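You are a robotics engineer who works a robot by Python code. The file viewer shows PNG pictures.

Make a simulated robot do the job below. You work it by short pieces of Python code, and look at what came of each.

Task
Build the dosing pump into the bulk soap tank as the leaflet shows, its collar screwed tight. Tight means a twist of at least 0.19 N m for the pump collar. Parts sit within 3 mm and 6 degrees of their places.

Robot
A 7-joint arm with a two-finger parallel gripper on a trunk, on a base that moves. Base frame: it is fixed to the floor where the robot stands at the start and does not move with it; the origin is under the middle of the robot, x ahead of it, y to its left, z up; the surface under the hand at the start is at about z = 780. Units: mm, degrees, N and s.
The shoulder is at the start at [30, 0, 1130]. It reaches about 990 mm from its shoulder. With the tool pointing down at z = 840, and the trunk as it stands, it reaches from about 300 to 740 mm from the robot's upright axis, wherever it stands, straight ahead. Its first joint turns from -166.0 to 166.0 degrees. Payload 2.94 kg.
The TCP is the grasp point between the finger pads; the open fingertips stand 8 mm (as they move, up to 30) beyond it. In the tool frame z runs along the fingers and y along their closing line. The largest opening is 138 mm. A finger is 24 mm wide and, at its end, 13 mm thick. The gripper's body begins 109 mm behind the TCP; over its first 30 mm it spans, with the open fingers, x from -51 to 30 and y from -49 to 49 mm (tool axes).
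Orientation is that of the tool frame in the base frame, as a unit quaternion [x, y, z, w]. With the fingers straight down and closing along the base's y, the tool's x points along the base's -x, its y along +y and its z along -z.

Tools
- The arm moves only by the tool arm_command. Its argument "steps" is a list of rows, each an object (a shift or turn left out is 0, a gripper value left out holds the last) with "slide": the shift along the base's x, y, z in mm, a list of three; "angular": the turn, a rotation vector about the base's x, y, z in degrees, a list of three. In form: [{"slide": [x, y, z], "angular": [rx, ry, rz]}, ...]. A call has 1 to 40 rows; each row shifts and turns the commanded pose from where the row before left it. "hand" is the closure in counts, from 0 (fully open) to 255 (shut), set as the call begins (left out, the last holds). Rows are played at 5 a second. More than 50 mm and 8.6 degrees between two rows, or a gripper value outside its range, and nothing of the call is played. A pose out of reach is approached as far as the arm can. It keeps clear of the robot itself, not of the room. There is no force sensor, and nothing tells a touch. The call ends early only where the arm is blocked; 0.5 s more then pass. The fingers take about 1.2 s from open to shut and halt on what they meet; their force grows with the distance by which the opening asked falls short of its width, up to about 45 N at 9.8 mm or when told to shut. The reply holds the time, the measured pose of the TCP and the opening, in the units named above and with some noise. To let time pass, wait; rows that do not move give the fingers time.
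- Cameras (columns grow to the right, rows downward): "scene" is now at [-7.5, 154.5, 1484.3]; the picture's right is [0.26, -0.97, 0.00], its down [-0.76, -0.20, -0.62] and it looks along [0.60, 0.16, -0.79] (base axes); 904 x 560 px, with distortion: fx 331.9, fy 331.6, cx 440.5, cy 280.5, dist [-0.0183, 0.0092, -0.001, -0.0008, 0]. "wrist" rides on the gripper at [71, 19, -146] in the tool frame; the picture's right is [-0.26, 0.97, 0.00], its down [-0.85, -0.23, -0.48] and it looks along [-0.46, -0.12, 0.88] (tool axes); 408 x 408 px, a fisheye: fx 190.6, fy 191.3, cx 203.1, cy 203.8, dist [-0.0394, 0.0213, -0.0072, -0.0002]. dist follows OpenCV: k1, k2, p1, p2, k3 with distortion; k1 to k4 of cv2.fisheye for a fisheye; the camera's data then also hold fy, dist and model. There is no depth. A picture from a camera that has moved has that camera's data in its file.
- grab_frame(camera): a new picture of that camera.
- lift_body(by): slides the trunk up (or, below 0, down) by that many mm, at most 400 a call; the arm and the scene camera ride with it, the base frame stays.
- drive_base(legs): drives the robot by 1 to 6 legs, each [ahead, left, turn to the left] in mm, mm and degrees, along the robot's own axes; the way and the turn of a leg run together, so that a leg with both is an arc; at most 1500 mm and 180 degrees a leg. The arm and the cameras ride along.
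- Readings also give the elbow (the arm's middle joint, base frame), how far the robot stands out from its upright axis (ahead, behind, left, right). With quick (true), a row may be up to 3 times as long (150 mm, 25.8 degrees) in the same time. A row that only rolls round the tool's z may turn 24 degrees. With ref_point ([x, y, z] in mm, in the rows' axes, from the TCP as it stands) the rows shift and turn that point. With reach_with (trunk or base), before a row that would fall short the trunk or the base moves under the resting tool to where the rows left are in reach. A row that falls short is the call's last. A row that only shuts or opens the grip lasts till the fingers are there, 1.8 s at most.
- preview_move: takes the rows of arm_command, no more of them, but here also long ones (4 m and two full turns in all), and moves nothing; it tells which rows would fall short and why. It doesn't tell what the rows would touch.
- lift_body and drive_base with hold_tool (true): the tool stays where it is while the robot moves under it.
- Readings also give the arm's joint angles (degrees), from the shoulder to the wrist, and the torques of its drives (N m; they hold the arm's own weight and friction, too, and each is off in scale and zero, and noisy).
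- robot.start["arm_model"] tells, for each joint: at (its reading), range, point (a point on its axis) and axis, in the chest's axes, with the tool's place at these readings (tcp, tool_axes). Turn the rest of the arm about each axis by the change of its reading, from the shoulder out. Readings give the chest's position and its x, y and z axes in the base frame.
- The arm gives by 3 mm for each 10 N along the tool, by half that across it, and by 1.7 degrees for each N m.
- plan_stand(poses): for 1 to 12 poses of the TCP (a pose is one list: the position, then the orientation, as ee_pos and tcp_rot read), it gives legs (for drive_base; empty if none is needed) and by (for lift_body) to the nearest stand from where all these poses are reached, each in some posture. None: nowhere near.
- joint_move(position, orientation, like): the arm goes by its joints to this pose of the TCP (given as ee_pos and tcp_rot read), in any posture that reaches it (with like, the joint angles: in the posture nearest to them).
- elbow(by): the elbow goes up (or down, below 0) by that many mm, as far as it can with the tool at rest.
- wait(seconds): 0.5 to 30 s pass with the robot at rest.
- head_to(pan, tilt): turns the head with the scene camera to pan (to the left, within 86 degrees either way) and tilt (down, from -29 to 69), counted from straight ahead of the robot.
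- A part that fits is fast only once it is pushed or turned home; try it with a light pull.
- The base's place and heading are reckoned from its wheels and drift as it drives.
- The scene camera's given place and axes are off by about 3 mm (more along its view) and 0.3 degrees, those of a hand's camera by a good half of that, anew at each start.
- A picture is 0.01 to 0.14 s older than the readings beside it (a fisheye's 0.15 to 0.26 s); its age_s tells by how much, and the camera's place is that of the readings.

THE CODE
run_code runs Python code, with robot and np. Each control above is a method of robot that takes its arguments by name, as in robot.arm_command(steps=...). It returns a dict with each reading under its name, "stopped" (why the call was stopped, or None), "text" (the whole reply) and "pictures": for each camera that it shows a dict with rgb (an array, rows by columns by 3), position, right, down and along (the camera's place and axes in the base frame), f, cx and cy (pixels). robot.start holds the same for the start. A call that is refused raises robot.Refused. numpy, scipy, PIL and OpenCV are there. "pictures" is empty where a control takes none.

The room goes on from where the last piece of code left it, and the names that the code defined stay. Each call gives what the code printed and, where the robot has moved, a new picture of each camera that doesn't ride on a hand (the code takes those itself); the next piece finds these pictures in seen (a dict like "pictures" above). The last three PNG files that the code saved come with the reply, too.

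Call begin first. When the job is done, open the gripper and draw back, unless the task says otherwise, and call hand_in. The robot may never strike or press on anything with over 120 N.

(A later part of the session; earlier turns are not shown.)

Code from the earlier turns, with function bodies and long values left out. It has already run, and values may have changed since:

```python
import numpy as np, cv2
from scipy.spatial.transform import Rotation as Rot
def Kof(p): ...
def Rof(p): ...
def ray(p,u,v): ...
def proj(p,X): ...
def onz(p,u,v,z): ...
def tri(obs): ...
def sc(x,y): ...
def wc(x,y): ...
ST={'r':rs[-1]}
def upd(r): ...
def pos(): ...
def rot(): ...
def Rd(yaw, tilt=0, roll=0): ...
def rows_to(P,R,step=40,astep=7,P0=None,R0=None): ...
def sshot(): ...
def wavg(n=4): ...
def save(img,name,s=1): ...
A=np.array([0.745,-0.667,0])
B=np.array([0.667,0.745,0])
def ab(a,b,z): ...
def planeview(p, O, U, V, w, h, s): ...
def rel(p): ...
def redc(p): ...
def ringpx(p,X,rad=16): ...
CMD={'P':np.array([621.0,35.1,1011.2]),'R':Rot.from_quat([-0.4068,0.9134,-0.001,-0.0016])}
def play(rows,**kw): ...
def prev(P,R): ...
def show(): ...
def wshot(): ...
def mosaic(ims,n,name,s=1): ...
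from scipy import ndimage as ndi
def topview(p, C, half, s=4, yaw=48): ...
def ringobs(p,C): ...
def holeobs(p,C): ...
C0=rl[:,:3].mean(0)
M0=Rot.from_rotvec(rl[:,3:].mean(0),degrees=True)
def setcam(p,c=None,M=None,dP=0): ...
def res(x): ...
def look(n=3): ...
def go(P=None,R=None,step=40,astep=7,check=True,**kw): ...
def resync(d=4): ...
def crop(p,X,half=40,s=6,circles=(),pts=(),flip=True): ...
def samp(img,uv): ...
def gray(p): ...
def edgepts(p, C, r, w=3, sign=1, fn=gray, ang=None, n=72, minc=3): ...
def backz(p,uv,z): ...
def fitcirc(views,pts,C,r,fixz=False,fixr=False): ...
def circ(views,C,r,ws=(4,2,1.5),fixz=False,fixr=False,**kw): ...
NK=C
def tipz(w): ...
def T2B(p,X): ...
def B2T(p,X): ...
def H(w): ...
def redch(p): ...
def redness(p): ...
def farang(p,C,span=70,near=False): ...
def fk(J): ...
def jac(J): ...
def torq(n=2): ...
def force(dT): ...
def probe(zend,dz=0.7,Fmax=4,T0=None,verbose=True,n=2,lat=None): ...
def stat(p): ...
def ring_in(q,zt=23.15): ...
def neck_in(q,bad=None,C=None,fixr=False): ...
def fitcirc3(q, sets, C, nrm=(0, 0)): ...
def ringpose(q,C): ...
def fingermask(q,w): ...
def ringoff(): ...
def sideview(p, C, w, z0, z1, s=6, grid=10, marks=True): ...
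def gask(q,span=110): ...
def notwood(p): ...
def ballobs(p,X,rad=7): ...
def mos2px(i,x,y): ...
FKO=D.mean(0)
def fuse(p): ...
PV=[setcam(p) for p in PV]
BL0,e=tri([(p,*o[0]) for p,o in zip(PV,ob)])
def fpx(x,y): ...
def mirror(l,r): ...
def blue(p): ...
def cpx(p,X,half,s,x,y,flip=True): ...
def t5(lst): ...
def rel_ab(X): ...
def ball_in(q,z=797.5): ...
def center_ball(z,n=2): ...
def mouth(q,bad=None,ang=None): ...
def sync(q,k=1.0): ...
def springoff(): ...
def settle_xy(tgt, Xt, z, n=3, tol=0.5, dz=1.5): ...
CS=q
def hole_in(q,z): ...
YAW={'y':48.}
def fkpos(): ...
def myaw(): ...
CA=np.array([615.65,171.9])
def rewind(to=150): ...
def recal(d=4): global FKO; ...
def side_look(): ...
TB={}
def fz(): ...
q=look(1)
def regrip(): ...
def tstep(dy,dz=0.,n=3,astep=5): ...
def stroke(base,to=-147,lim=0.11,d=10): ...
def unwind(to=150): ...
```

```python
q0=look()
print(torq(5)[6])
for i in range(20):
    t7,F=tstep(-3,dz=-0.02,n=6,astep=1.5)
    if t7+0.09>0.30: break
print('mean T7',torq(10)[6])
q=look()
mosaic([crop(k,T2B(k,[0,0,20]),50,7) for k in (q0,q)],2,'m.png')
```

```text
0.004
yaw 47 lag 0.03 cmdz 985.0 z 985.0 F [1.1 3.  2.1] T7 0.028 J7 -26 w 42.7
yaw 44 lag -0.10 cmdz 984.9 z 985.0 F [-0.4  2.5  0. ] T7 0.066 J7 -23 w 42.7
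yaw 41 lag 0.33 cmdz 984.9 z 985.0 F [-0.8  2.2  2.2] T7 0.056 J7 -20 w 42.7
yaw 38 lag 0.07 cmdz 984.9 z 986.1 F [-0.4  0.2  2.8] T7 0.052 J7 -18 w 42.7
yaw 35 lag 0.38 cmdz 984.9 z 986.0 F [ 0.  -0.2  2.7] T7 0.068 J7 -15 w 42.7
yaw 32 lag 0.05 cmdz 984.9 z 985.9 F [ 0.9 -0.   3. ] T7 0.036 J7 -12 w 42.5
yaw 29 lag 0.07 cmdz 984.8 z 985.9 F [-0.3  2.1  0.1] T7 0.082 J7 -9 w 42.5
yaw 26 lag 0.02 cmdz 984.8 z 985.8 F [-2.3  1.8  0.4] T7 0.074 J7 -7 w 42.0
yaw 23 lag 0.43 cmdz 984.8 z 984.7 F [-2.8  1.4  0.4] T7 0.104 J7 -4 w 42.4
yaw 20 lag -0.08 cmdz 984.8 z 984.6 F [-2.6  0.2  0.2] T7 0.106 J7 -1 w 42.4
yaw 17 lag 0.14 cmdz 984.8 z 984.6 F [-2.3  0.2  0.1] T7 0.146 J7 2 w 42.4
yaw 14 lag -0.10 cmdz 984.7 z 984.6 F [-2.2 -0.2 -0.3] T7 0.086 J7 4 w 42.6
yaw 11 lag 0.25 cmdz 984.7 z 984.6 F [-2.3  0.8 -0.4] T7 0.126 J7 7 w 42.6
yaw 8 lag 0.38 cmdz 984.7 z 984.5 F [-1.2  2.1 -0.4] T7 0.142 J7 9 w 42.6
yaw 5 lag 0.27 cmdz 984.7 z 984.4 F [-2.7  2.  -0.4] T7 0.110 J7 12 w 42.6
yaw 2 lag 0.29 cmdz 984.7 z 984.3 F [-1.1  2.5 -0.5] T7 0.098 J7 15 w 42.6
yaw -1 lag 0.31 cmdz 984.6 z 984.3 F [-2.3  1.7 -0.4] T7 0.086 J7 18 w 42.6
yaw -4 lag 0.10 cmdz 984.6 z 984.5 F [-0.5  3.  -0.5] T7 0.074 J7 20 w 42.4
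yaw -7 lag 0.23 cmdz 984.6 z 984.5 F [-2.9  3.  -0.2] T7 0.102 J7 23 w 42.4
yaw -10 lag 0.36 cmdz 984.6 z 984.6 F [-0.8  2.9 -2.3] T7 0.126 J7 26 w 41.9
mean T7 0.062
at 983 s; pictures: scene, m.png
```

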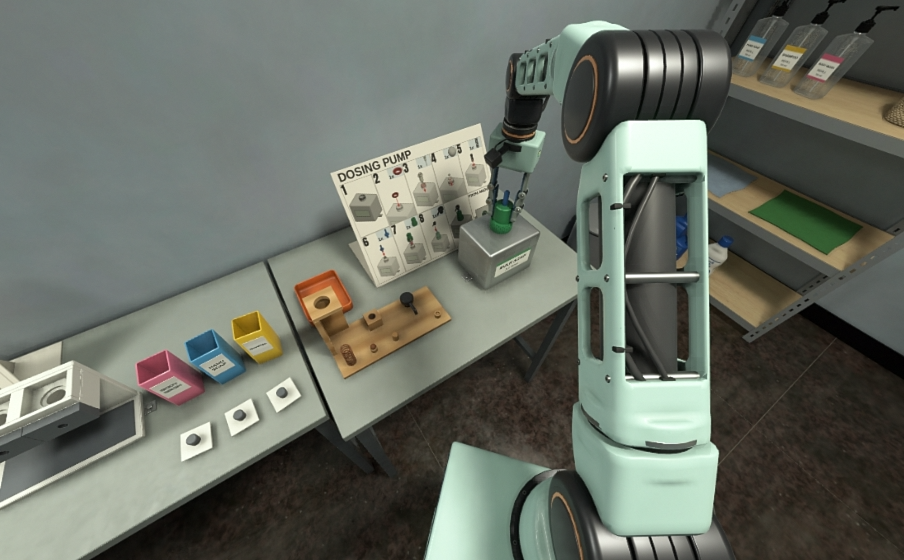

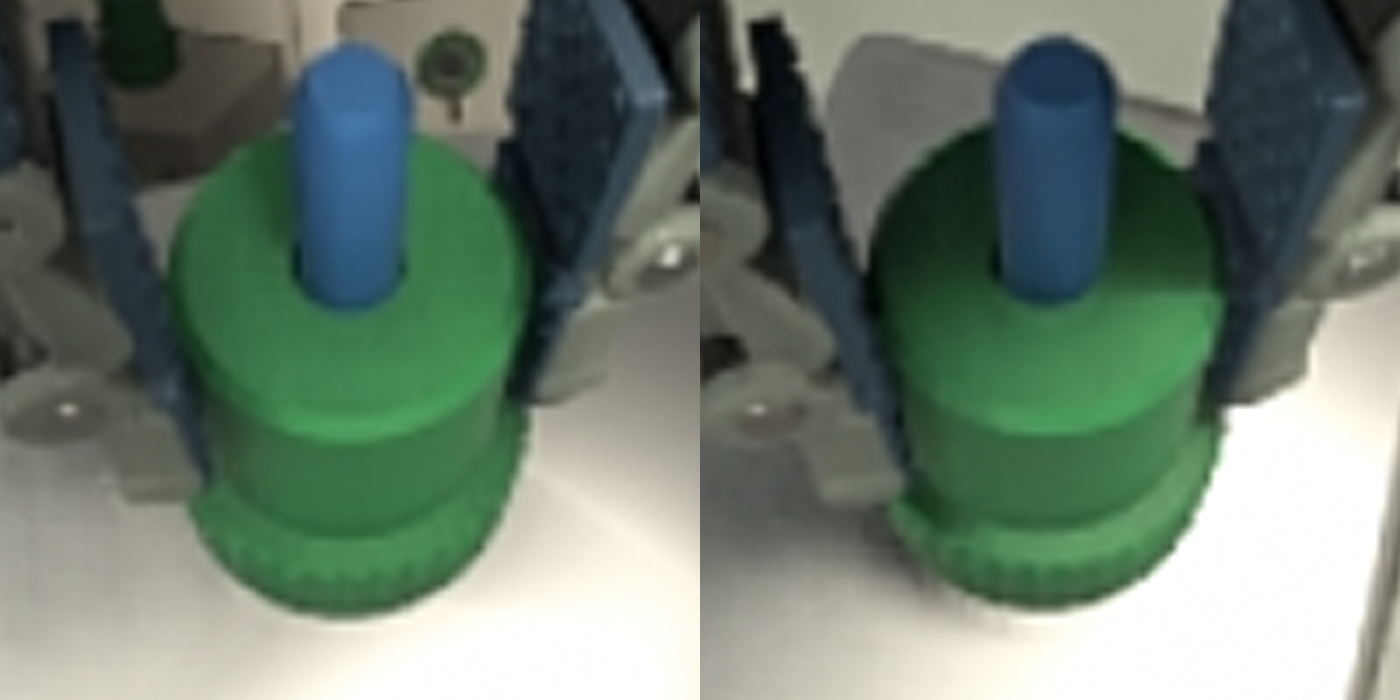

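```python
def ribs(q,ctr=None,zr=(930,942),toolframe=True):
    # unwrap the knurl on the camera's side; angles are counted in the base frame (deg)
    c=CA if ctr is None else ctr
    dcam=q['position'][:2]-c; a0=np.degrees(np.arctan2(dcam[1],dcam[0])); an=a0+np.arange(-42,42,0.25); zs=np.arange(zr[0],zr[1],0.5)
    X=np.stack([c[0]+27.4*np.cos(np.radians(an))[None]+0*zs[:,None],c[1]+27.4*np.sin(np.radians(an))[None]+0*zs[:,None],zs[:,None]+0*an[None]],-1)
    v=samp(q['rgb'][...,1].astype(float),proj(q,X)); s=v.mean(0); s=(s-ndi.gaussian_filter1d(s,24))/ndi.gaussian_filter1d(s,24); w=np.hanning(len(s))
    return an,s*w,v
def ribphase(q,N,**kw):
    an,s,v=ribs(q,**kw); c=(s*np.exp(-1j*N*np.radians(an))).sum(); return (-np.degrees(np.angle(c))/N)%(360/N),abs(c)
an,s,v=ribs(q)
Ns=np.arange(20,61); print([(n,round(ribphase(q,n)[1],1)) for n in Ns if ribphase(q,n)[1]>2])
N=int(Ns[np.argmax([ribphase(q,n)[1] for n in Ns])]); print(N)
seq=[q]
for i in range(4):
    tstep(-2,n=3,astep=2); seq.append(look(2))
for k in seq: print(np.round(ribphase(k,N),2))
save(np.clip(np.vstack([np.repeat(ribs(k)[2],3,0) for k in seq])*2,0,255).astype(np.uint8),'m.png',3)
```

```text
[(np.int64(33), np.float64(2.1)), (np.int64(34), np.float64(2.5)), (np.int64(35), np.float64(2.7)), (np.int64(36), np.float64(2.8)), (np.int64(37), np.float64(2.7)), (np.int64(38), np.float64(2.4)), (np.int64(39), np.float64(2.0))]
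36
yaw -12 lag 0.41 cmdz 984.6 z 984.9 F [-1.3  2.3 -0.3] T7 0.210 J7 27 w 42.0
yaw -14 lag 0.56 cmdz 984.6 z 984.9 F [-1.2  2.7 -0.6] T7 0.215 J7 29 w 42.0
yaw -16 lag 0.60 cmdz 984.6 z 984.9 F [-1.5  2.6 -0.3] T7 0.215 J7 31 w 42.0
yaw -18 lag 0.75 cmdz 984.6 z 984.9 F [-2.3  3.3 -0.5] T7 0.215 J7 32 w 42.0
[4.66 2.8 ]
[3.04 2.19]
[3.56 2.31]
[1.03 2.63]
[0.23 3.08]
at 991 s; pictures: scene, m.png
```

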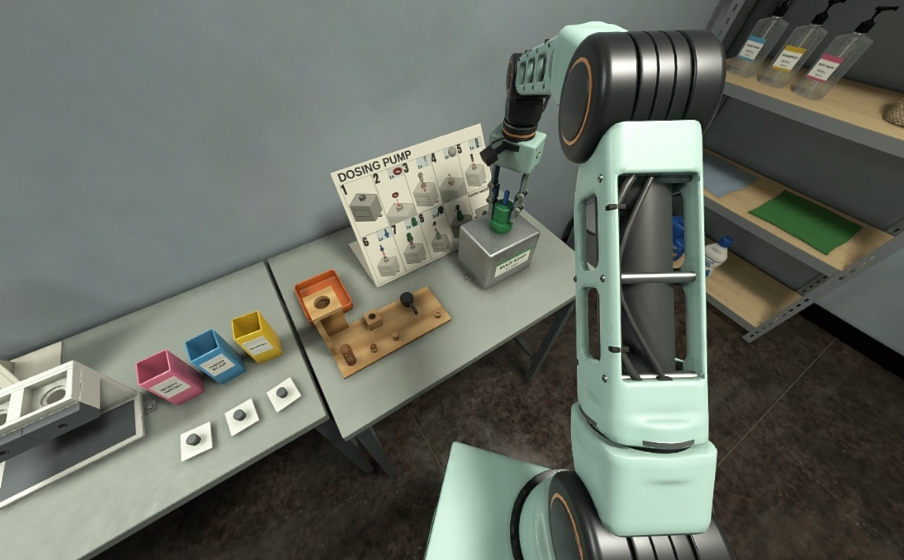

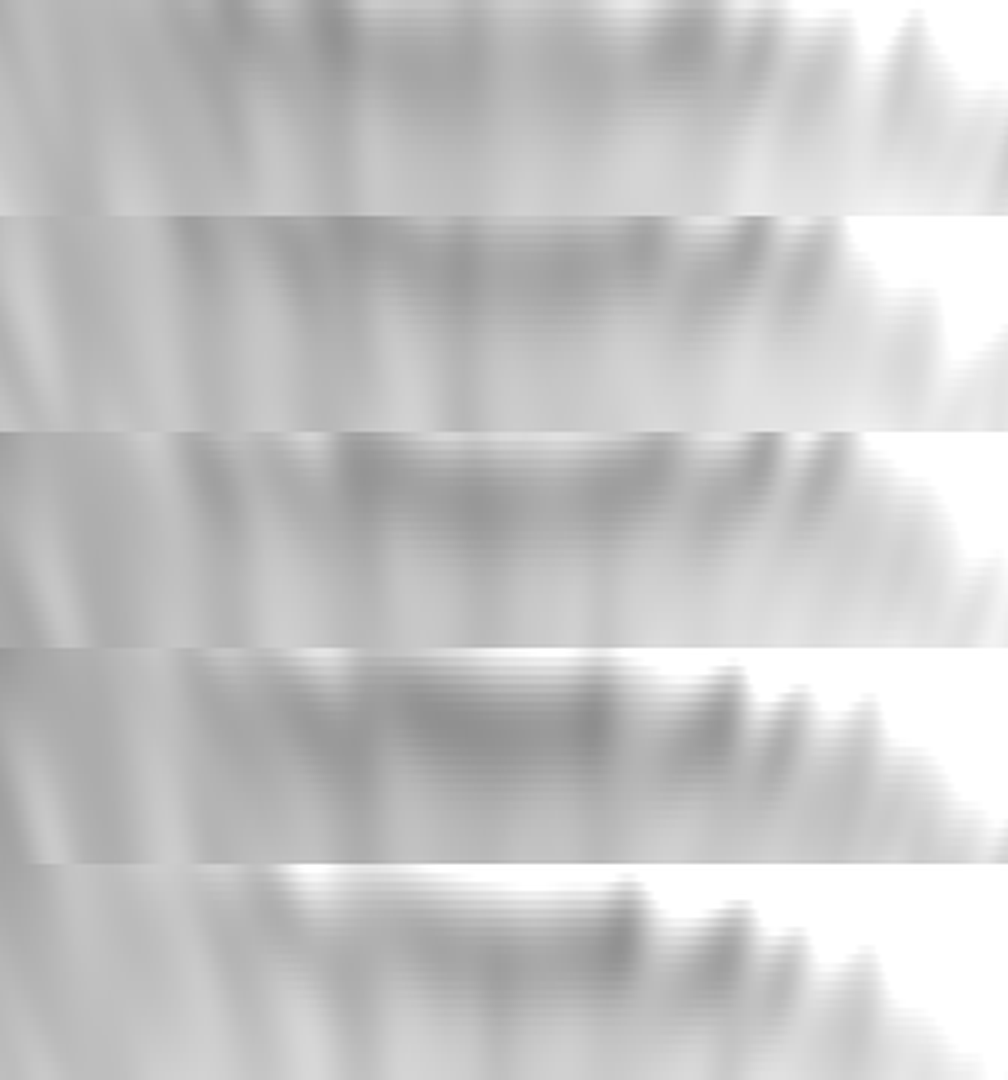

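```python
def ribs_tool(q,c=(-0.5,0.)):
    an=np.arange(-35,65,0.25); zs=np.arange(44,56,0.5)
    X=np.stack([c[0]+27.4*np.cos(np.radians(an))[None]+0*zs[:,None],c[1]+27.4*np.sin(np.radians(an))[None]+0*zs[:,None],zs[:,None]+0*an[None]],-1)
    v=samp(q['rgb'][...,1].astype(float),proj(q,T2B(q,X.reshape(-1,3)).reshape(X.shape))); s=v.mean(0); s=(s-ndi.gaussian_filter1d(s,24))/ndi.gaussian_filter1d(s,24)
    cc=(s*np.hanning(len(s))*np.exp(-1j*36*np.radians(an))).sum(); return (-np.degrees(np.angle(cc))/36)%10,abs(cc)
for k in [q0]+seq: print(np.round(ribs_tool(k),2))
mosaic([np.clip(crop(k,T2B(k,[22,5,48]),24,12).astype(float)*1.6,0,255).astype(np.uint8)[140:440] for k in [q0]+seq],2,'m.png',1.3)
```

```text
[2.8  1.33]
[5.98 3.31]
[5.   1.96]
[3.75 1.98]
[3.39 2.8 ]
[2.31 3.44]
at 991 s; pictures: m.png
```

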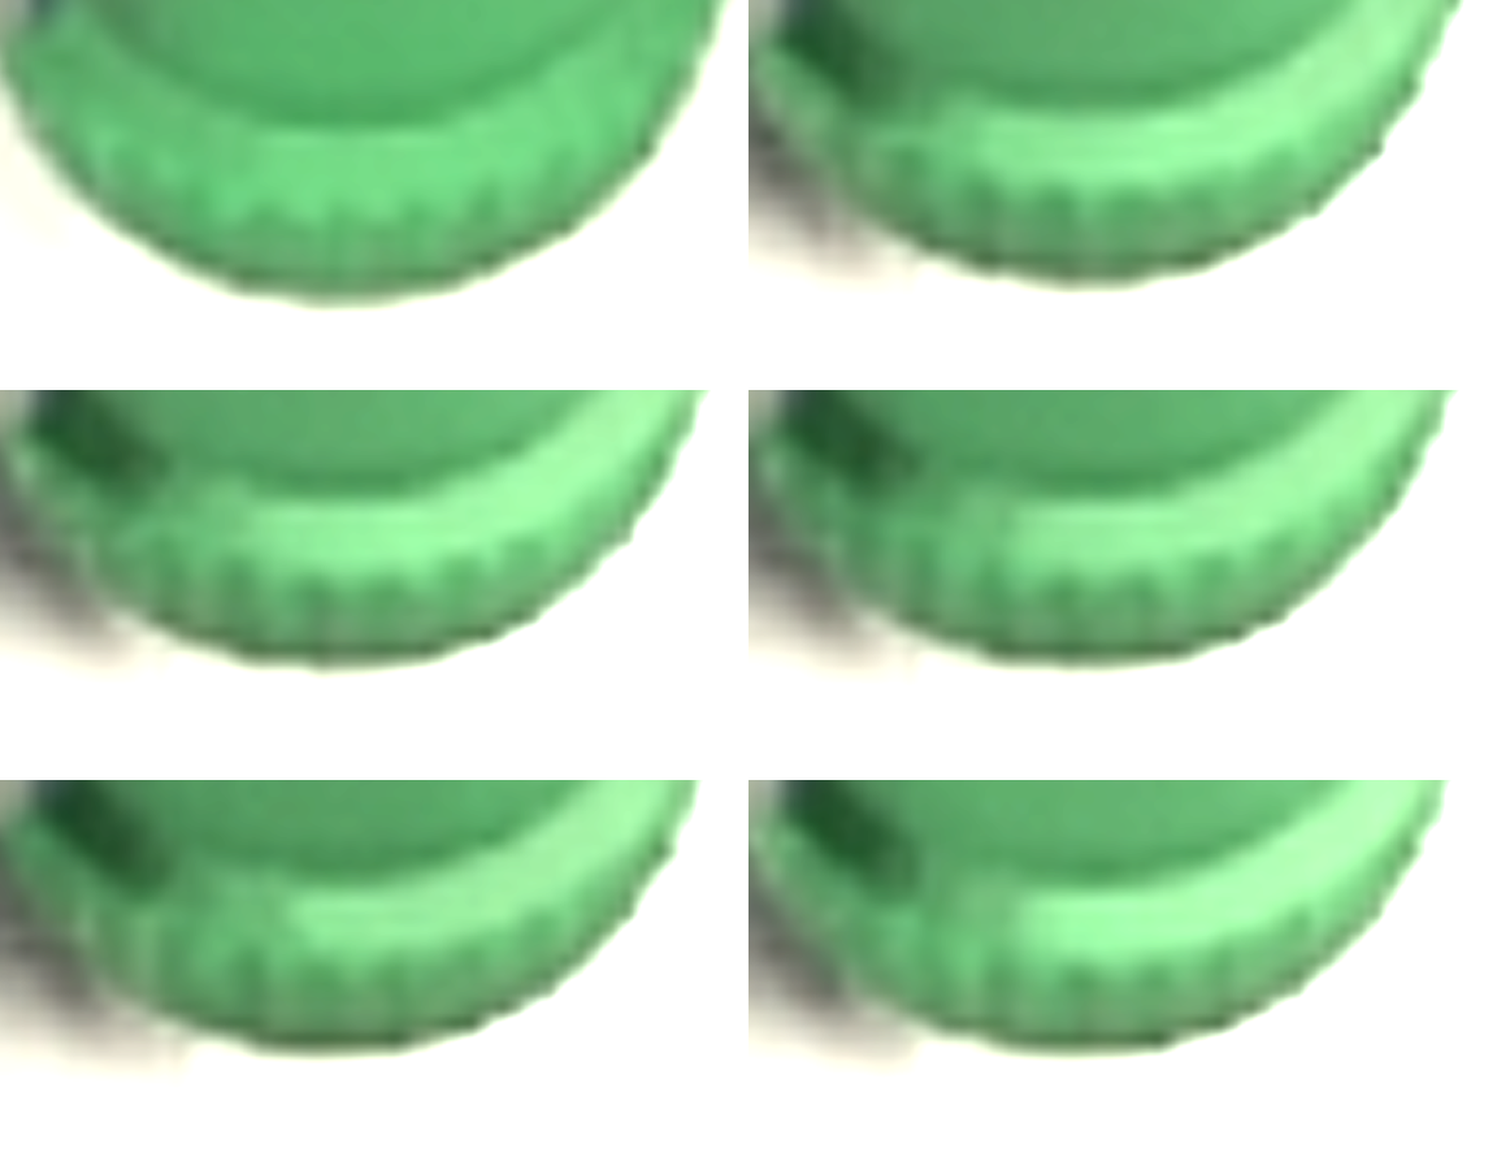

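```python
go(hand=255); upd(robot.wait(seconds=0.8)); k=look(2); print(np.round(ribs_tool(k),2),ST['r']['opening'])
for i in range(8):
    t7,F=tstep(-2.5,n=3,astep=2.5); k=setcam(wavg(2)); print('   ribs',np.round(ribs_tool(k),2))
    if t7+0.09>0.36: break
print([upd(robot.wait(seconds=0.5))['joint torques'][6] for i in range(8)])
```

```text
[2.04 2.72] 42.0
yaw -20 lag 0.69 cmdz 984.6 z 984.9 F [-2.7  3.3 -2.1] T7 0.310 J7 35 w 42.0
   ribs [1.52 3.63]
[0.2, 0.14, 0.09, 0.11, 0.08, 0.08, 0.06, 0.12]
at 999 s; pictures: scene
```

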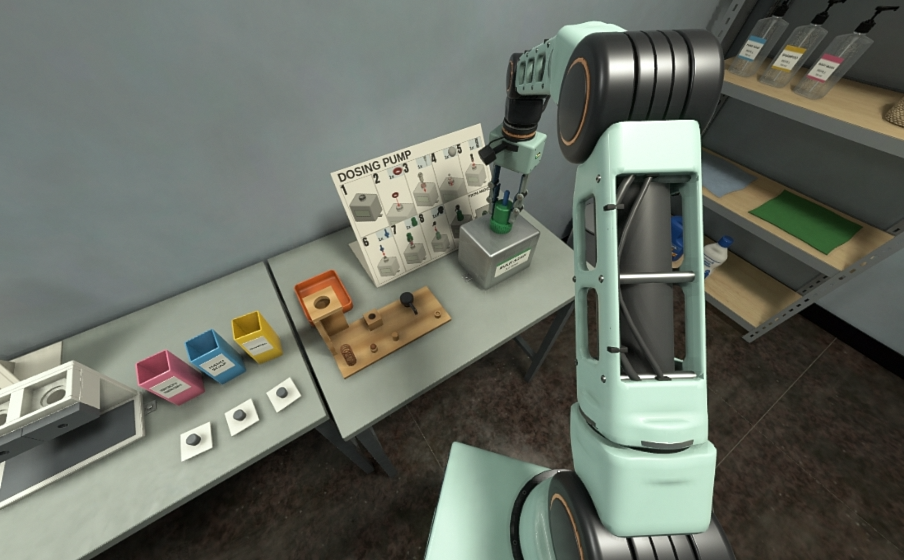

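```python
def trace(dy,n=12):
    k=setcam(wavg(3)); print('before ribs',np.round(ribs_tool(k),2),'J7',ST['r']['joint angles'][6],'camyaw %.2f'%camyaw(k))
    YAW['y']+=dy; go(None,Rd(YAW['y']),check=False); t0=ST['r']['clock']
    for i in range(n):
        r=ST['r']; k=setcam(wshot()); print('t %.1f T7 %.2f lag %.2f camyaw %.2f ribs %s w %.1f'%(r['clock']-t0,r['joint torques'][6]+0.09,(myaw()-YAW['y']+180)%360-180,camyaw(k),np.round(ribs_tool(k),2),r['opening']))
        upd(robot.wait(seconds=0.5))
def camyaw(k):
    x=(Rot.from_matrix(k['gR'].T)*M0).apply([-1,0,0]); return np.degrees(np.arctan2(x[1],x[0]))
trace(-2)
```

```text
before ribs [1.66 3.23] J7 35.3 camyaw -20.36
t 0.0 T7 0.59 lag 1.52 camyaw -21.00 ribs [1.65 3.6 ] w 42.9
t 0.5 T7 0.43 lag 1.07 camyaw -21.54 ribs [1.5  3.41] w 42.9
t 1.0 T7 0.31 lag 0.71 camyaw -21.87 ribs [1.49 3.68] w 42.9
t 1.5 T7 0.31 lag 0.49 camyaw -22.02 ribs [1.57 3.61] w 42.9
t 2.0 T7 0.23 lag 0.49 camyaw -22.11 ribs [1.44 3.36] w 42.9
t 2.5 T7 0.25 lag 0.49 camyaw -22.11 ribs [1.56 3.2 ] w 42.9
t 3.0 T7 0.22 lag 0.49 camyaw -22.13 ribs [1.4  3.14] w 42.9
t 3.5 T7 0.23 lag 0.49 camyaw -22.15 ribs [1.25 3.44] w 42.9
t 4.0 T7 0.18 lag 0.35 camyaw -22.16 ribs [1.24 3.44] w 42.9
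t 4.5 T7 0.22 lag 0.35 camyaw -22.17 ribs [1.22 3.32] w 42.9
t 5.1 T7 0.21 lag 0.35 camyaw -22.17 ribs [1.22 3.57] w 42.9
t 5.6 T7 0.19 lag 0.35 camyaw -22.18 ribs [1.35 3.5 ] w 42.9
at 1006 s; pictures: scene
```

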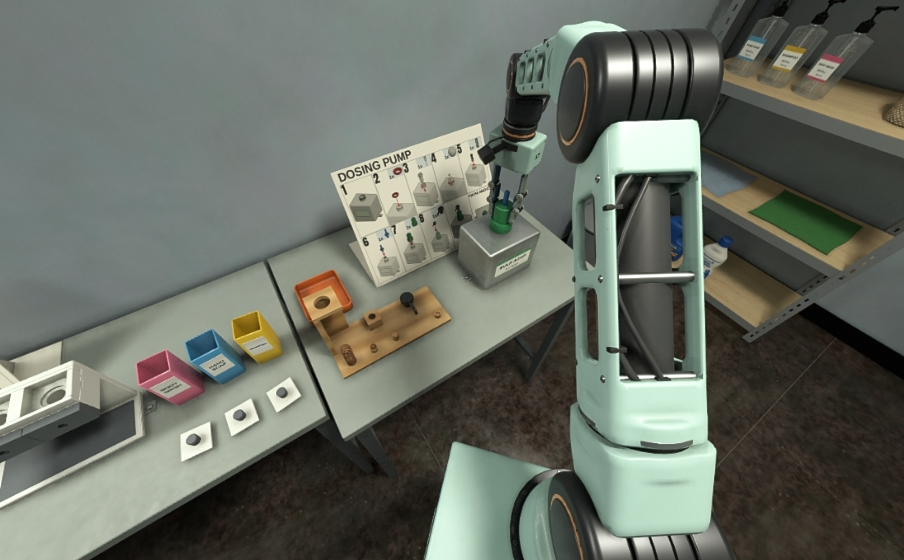

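```python
def slowturn(deg,rate=1.0):
    # deg clockwise, at rate deg/s
    n=int(round(deg/(rate*0.2))); rows=[{'angular':[0,0,-deg/n]} for i in range(n)]
    YAW['y']-=deg; play(rows)
def settled(w=5,n=8):
    upd(robot.wait(seconds=w)); T=np.mean([upd(robot.wait(seconds=0.5))['joint torques'] for i in range(n)],0); return T
prevph=ribs_tool(setcam(wavg(3)))[0]
for i in range(5):
    slowturn(6,1.0); tp=ST['r']['joint torques'][6]+0.09; T=settled(); k=setcam(wavg(3)); ph=ribs_tool(k)[0]
    F=force(T-fz()); sl=(prevph-ph)%10; prevph=ph
    print('yaw %.1f moving %.2f settled %.3f lag %.2f slip %.1f F %s z %.1f w %.1f'%(YAW['y'],tp,T[6]+0.09,(camyaw(k)-YAW['y']),sl,F.round(1),pos()[2],ST['r']['opening']))
    if T[6]+0.09>0.29: break
    if abs(F[2]-1)>2: go(CMD['P']+[0,0,np.clip(0.2*(F[2]-1),-1,1)],check=False)
```

```text
yaw -28.5 moving 0.51 settled 0.217 lag 0.45 slip 9.8 F [-0.9  2.7 -0.4] z 984.8 w 42.9
yaw -34.5 moving 0.61 settled 0.507 lag 1.20 slip 3.8 F [-0.1  2.2  0. ] z 984.9 w 42.9
at 1036 s; pictures: scene
```

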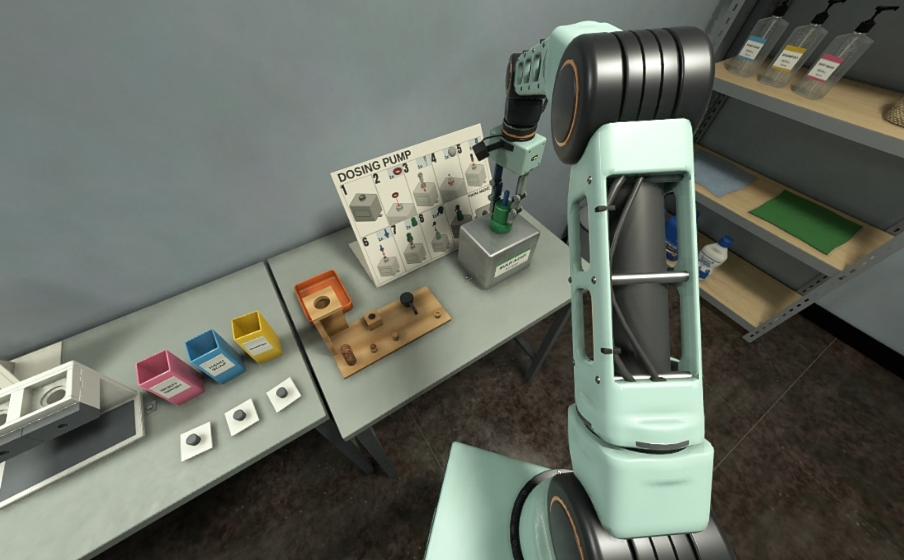

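```python
print('still',settled(3,6)[6]+0.09)
YAW['y']+=1.2; go(None,Rd(YAW['y']),check=False); print('unloaded',settled(1,4)[6]+0.09); k1=setcam(wavg(3))
print('later',settled(8,4)[6]+0.09)
go(hand=H(58)); upd(robot.wait(seconds=1)); k2=look(); upd(robot.wait(seconds=5)); k3=look()
print([np.round(ribs_tool(k),2) for k in (k1,k2,k3)])
go(CMD['P']+[0,0,85],step=12); YAW['y']=48.; go(None,Rd(48)); recal()
q=side_look(); QC=q; save(sideview(q,NK,45,900,1040,8),'m.png')
```

```text
still 0.4766666666666667
unloaded 0.01999999999999999
later 0.015
[array([7.61, 4.03]), array([8.23, 3.89]), array([8.33, 3.74])]
cmd off [ 0.096 -1.058  0.788] FK off [   0.182   -0.073 1128.44 ] was [   0.113    0.362 1128.308] chest [  -0.6   -0.1 1128.3] [-349.0, 104.0]
at 1087 s; pictures: scene, m.png
```

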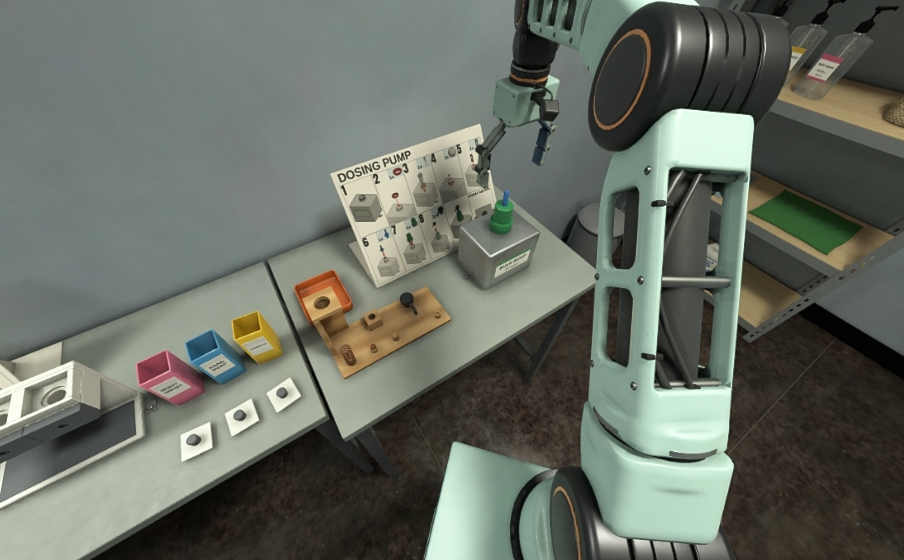

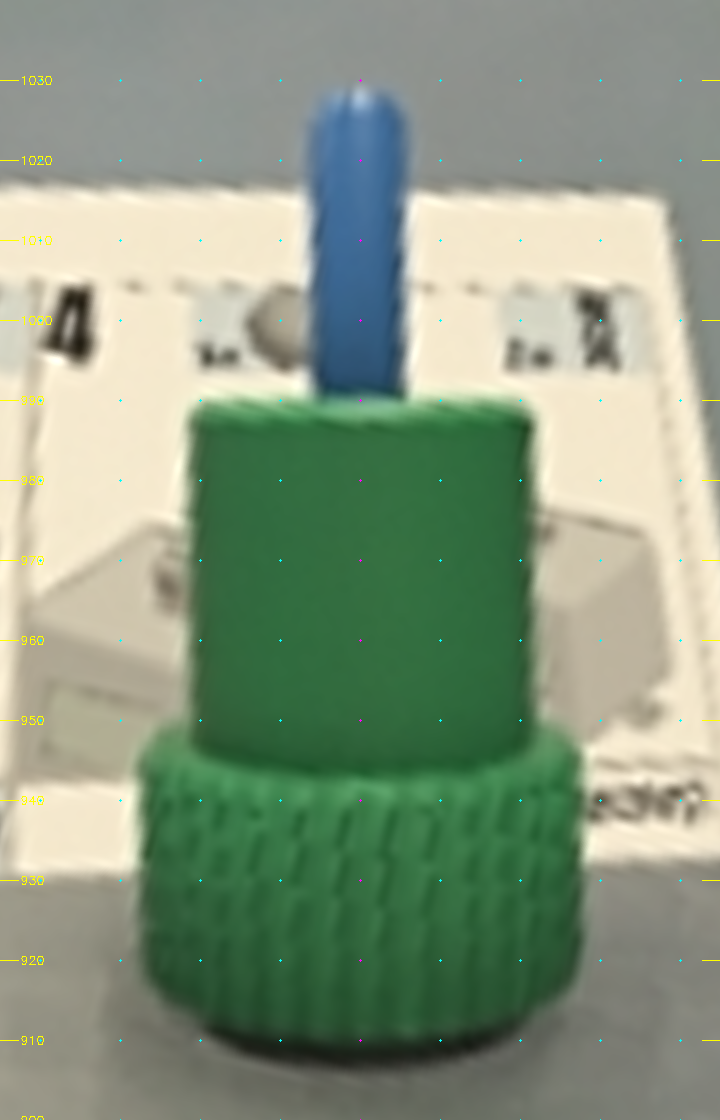

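```python
go([NK[0]+45*B[0],NK[1]+45*B[1],1085],Rd(48)); TK=look()
go([616,171.8,1090],Rd(48)); go([420,350,1090],Rd(48),hand=H(70))
HD=np.array([*(BL0[:2]+(55*A+35*B)[:2]),828.]); HV=[]
go([HD[0],HD[1],900],step=25)
for yaw in (110,0,48):
    go([HD[0],HD[1],880],Rd(yaw)); HV.append(look()); stat(HV[-1])
im,f=topview(TK,[NK[0],NK[1],917.5],100,5); save(im,'w1.png')
mosaic([crop(k,HD,44,6) for k in HV],3,'m.png')
save(sideview(setcam(CS),HD,60,780,850,10),'w2.png')
```

```text
fused [423.77 358.77 878.77] dcmd [ 0.25  0.23 -1.23] tilt [-0.21 -0.06 -0.19]
fused [423.02 359.52 879.76] dcmd [-0.5   0.97 -0.24] tilt [ 0.33  0.25 -0.2 ]
fused [423.25 358.94 879.85] dcmd [-0.26  0.4  -0.15] tilt [-0.06  0.01 -0.1 ]
at 1102 s; pictures: scene, w1.png, m.png, w2.png
```

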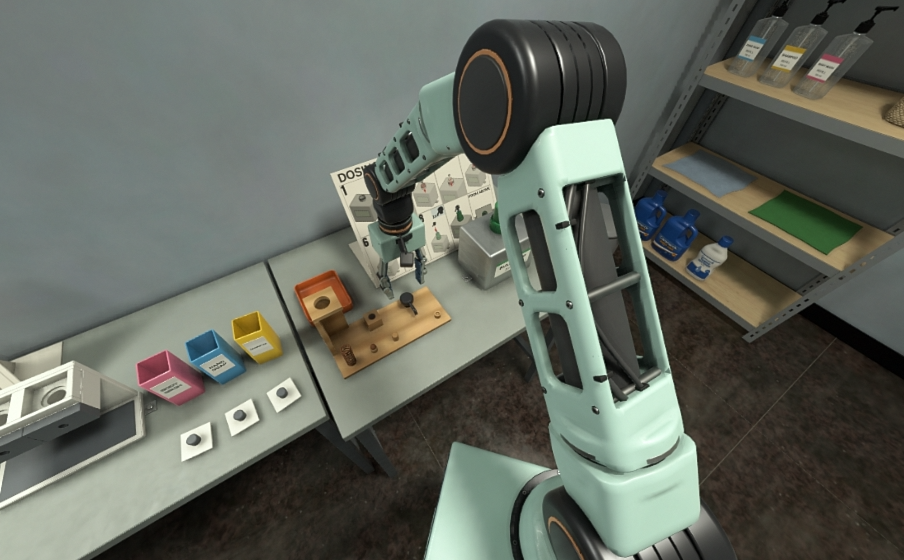

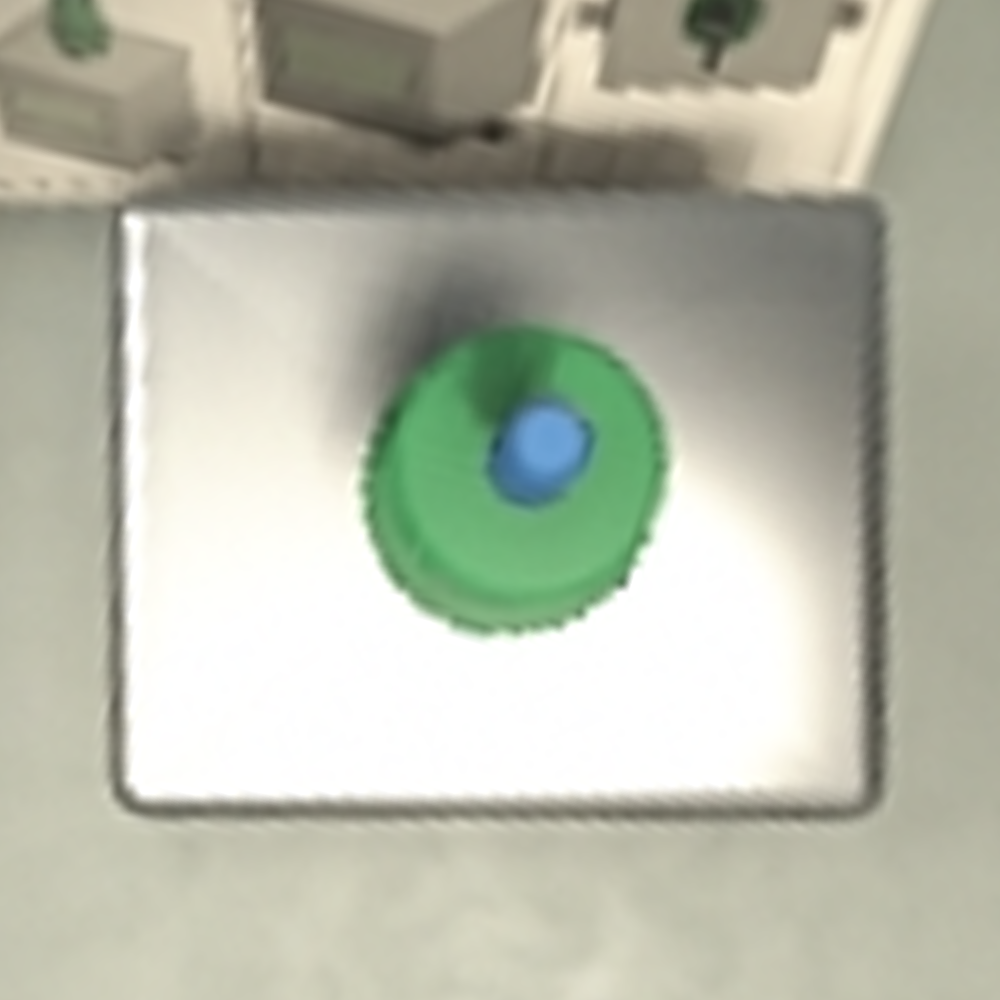

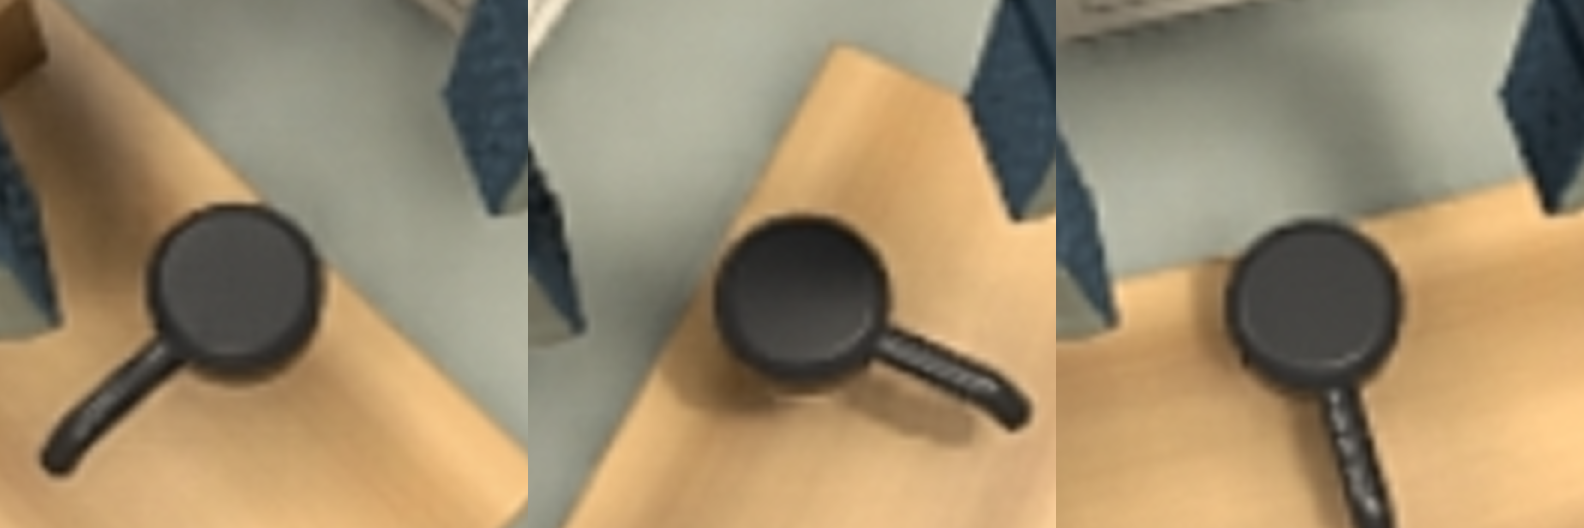

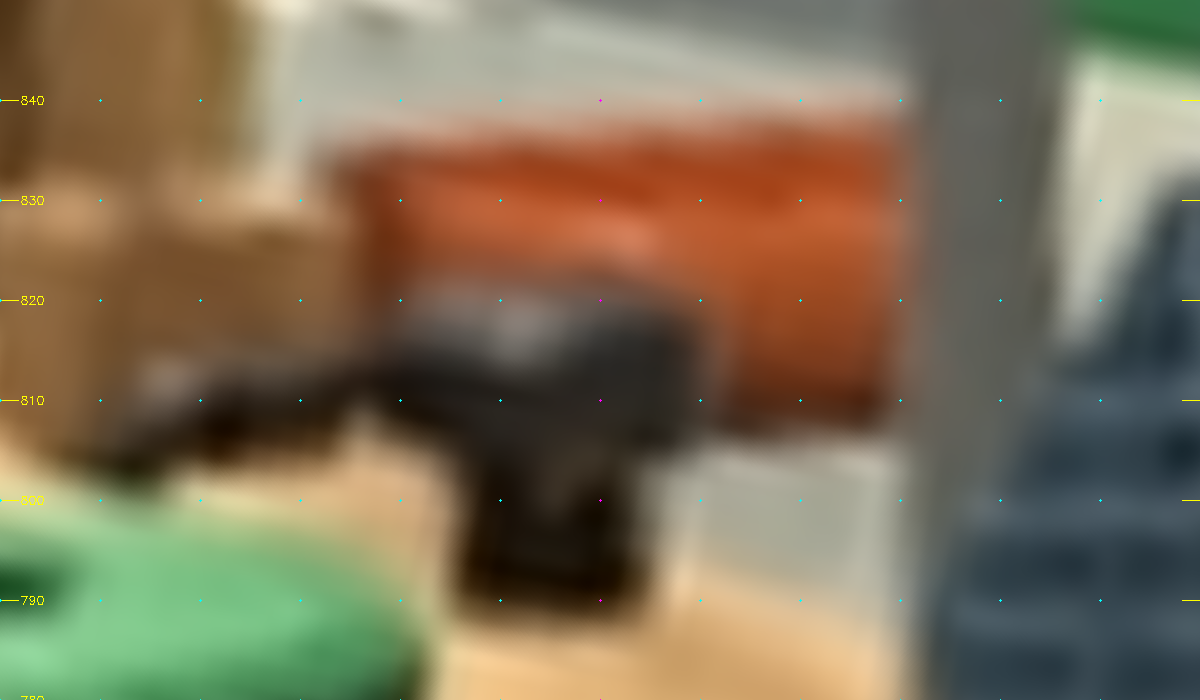

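```python
C=np.array([*(HD[:2]-5*B[:2]),818.]); r=16
for w in (5,2.5,1.5):
    pts=[edgepts(v,C,r,w,1,gray,farang(v,C,85),minc=8) for v in HV+[PV[0],PV[2]]]; C,r,e=fitcirc(HV+[PV[0],PV[2]],pts,C,16.2,fixr=True)
print(C,r,e)
C2,r2,e=fitcirc(HV+[PV[0],PV[2]],pts,C,16.2); print(C2,r2,e)
HC=C
def spout(q,C,zs=812.5,a0=228):
    out=[]
    g=gray(q)
    for rad in np.arange(20,38,2.):
        t=np.radians(a0+np.arange(-25,25,0.25)); X=np.stack([C[0]+rad*np.cos(t),C[1]+rad*np.sin(t),0*t+zs],1); v=samp(g,proj(q,X))
        th=(np.percentile(v,85)+np.percentile(v,5))/2; idx=np.where(v<th)[0]; out.append(np.degrees(t[idx[0]]+t[idx[-1]])/2)
    return np.array(out)
for q in HV+[PV[0]]: print(spout(q,HC).round(1))
mosaic([topview(k,[HC[0],HC[1],812.5],60,5)[0] for k in HV],3,'m.png')
```

```text
[419.281 356.814 819.992] 16.2 0.1994189567510709
[419.319 356.895 818.151] 16.79620330098975 0.17711386080123503
[227.5 227.4 227.2 227.1 227.1 227.4 227.8 227.7 227.8]
[221.9 221.1 221.1 229.  220.2 223.  220.3 223.9 226.4]
[220.9 221.  221.4 221.1 222.5 223.2 223.2 223.6 224.1]
[221.4 220.6 220.4 219.8 219.5 222.9 221.4 222.  223.5]
at 1102 s; pictures: m.png
```

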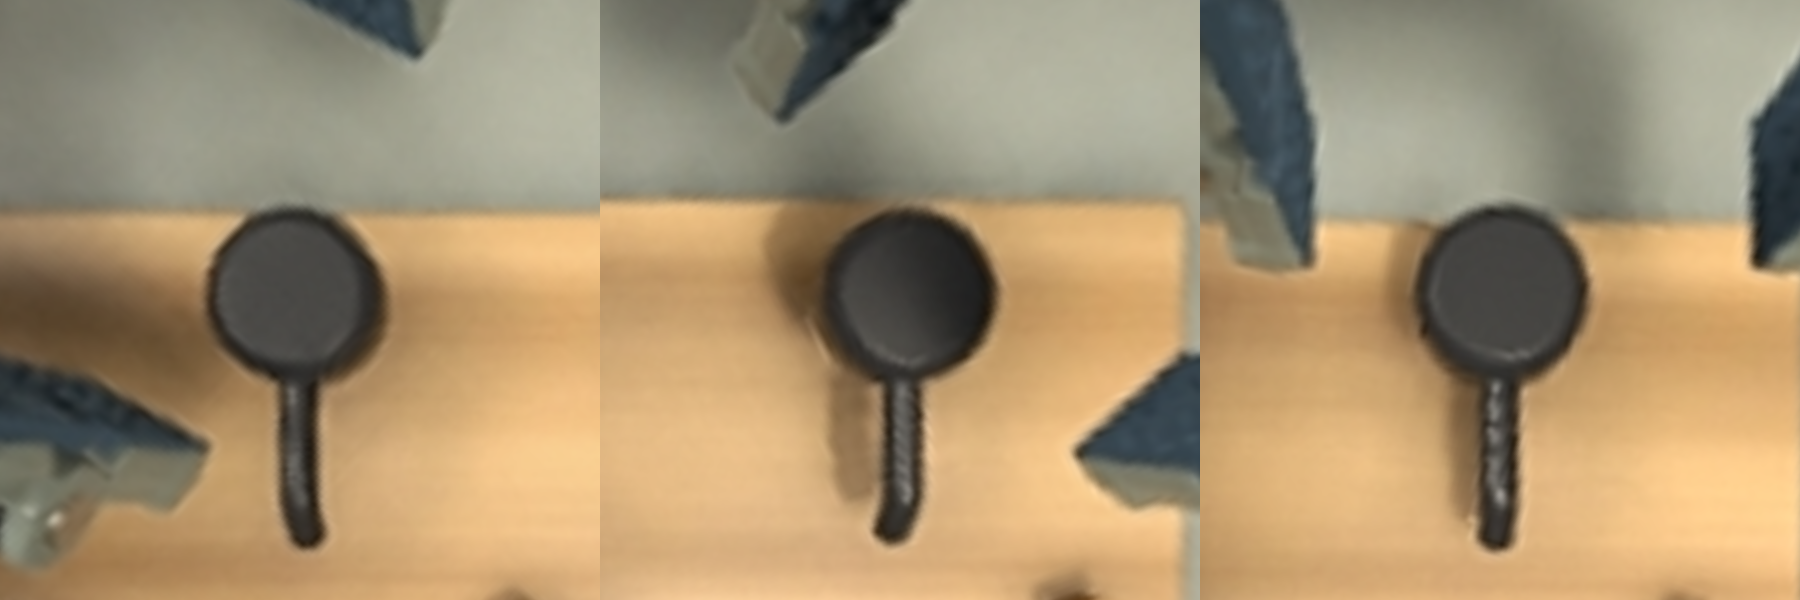

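```python
HC=np.array([419.3,356.85,819.0]); sync(HV[-1],0.8)
def cap_in(q,z,C=None):
    C=np.array([*(HC[:2] if C is None else C[:2]),z]); r=16.5
    for w in (3,1.5):
        pts=[edgepts(q,C,r,w,1,gray,farang(q,C,60),minc=8)]; C,r,e=fitcirc([q],pts,C,16.5,fixz=True,fixr=True)
    return C,e
go([HC[0],HC[1],858],hand=H(48),step=8); q=settle_xy(HC,[0,0,30],850)
go(CMD['P']+[0,0,834.5-q['fP'][2]],step=6); q=settle_xy(HC,[0,0,15],832.5,dz=1)
print(cap_in(q,819), q['fP']); zg=q['fP'][2]
T0=torq(2)
go(hand=H(37)); upd(robot.wait(seconds=0.6)); go(hand=H(25)); upd(robot.wait(seconds=1.0)); show(); q0=look(); stat(q0); print(force(torq(2)-T0))
HTt=B2T(q0,HC); print('cap in tool',HTt)
for dz in (4,10,16):
    go(CMD['P']+[0,0,dz],step=5); print(CMD['P'][2],force(torq(2)-T0).round(1),ST['r']['opening'])
go(CMD['P']+[0,0,30],step=10); q1=look()
mosaic([crop(k,T2B(k,[12,0,20]),45,8,circles=[(T2B(k,HTt),16.5),(T2B(k,HTt+[0,0,29]),9.5,(0,255,0))],pts=[T2B(k,[x,0,HTt[2]+6.5]) for x in (20,28,36)]) for k in (q0,q1)],2,'m.png')
```

```text
z 857.6 off [ 1.15 -0.63]
z 857.1 off [-0.14 -0.16]
z 834.0 off [-1.61 -0.81]
z 833.0 off [-0.33 -0.02]
(array([419.179, 356.547, 819.   ]), np.float64(0.12923023171641113)) [419.632 356.889 833.031]
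cmd [418.9 355.6 832.9] err [0.6 1.9 1.1] [-0.15  0.06 -0.1 ] open 34.2 J [-35.0, 46.2, 10.3, 95.3, -11.7, 39.5, 3.4] T [1.25, -23.49, 2.25, -3.96, 0.0, 0.05, -0.11] t 1110.4
fused [419.61 356.89 832.99] dcmd [0.7  1.26 0.08] tilt [-0.09  0.   -0.1 ]
[ 0.108 -0.099 -0.255]
cap in tool [ 0.22   0.219 13.991]
836.9117294049929 [0.1 0.  0.5] 34.2
846.9117294049929 [ 0.  -0.   0.4] 34.2
862.9117294049929 [ 0.1 -0.   0.2] 34.2
at 1117 s; pictures: scene, m.png
```

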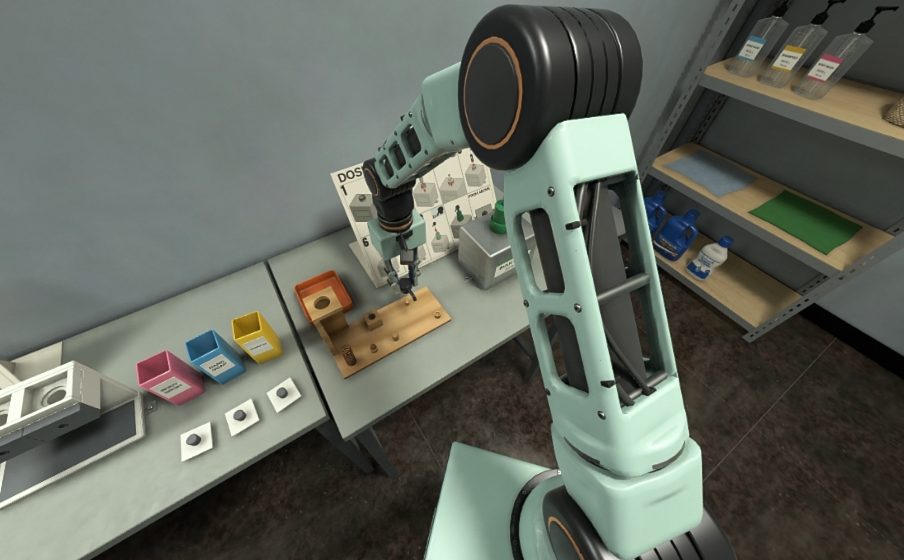

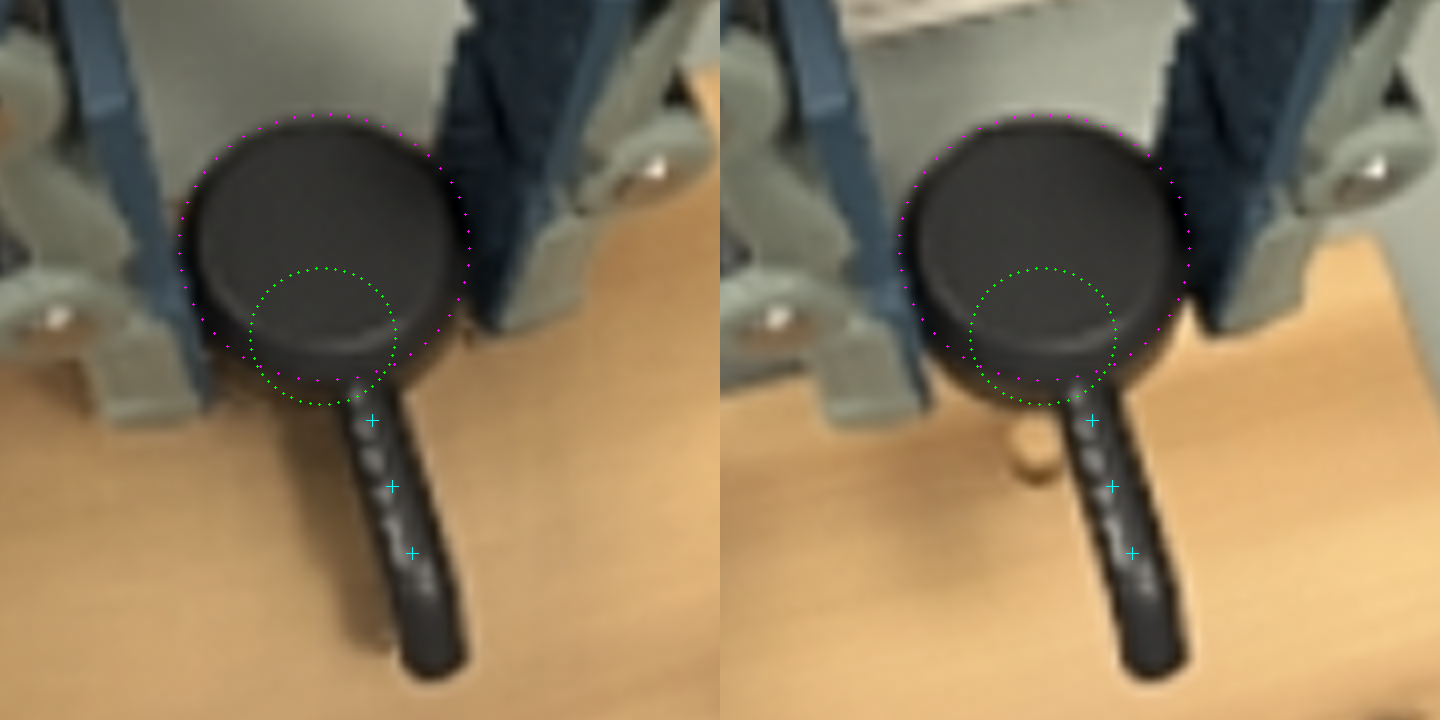

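```python
go([CMD['P'][0],CMD['P'][1],1100],step=20)
go([NK[0]+25*B[0]-35*A[0],NK[1]+25*B[1]-35*A[1],1100],step=18)
KV2=[]
for off in (25*B-35*A,30*B+35*A):
    go([NK[0]+off[0],NK[1]+off[1],1088],step=12); KV2.append(look()); stat(KV2[-1])
STEM=np.array([615.4,171.6,1028.5])
mosaic([crop(k,STEM-[0,0,15],28,12,circles=[(STEM,3.8,(255,255,0)),(STEM-[0,0,3],5.9,(255,0,255)),(STEM-[0,0,41],21.2,(255,0,0))]) for k in KV2]+[crop(KV2[-1],T2B(KV2[-1],[12,0,20]),42,8,circles=[(T2B(KV2[-1],HTt),16.5)],pts=[T2B(KV2[-1],[x,0,HTt[2]+6.5]) for x in (20,28,36)])],3,'m.png',0.9)
```

```text
fused [ 606.07  213.89 1088.49] dcmd [-0.37 -0.14  0.49] tilt [ 0.07  0.01 -0.01]
fused [ 662.39  171.67 1087.53] dcmd [ 0.47  0.6  -0.47] tilt [-0.04  0.09 -0.03]
at 1126 s; pictures: scene, m.png
```

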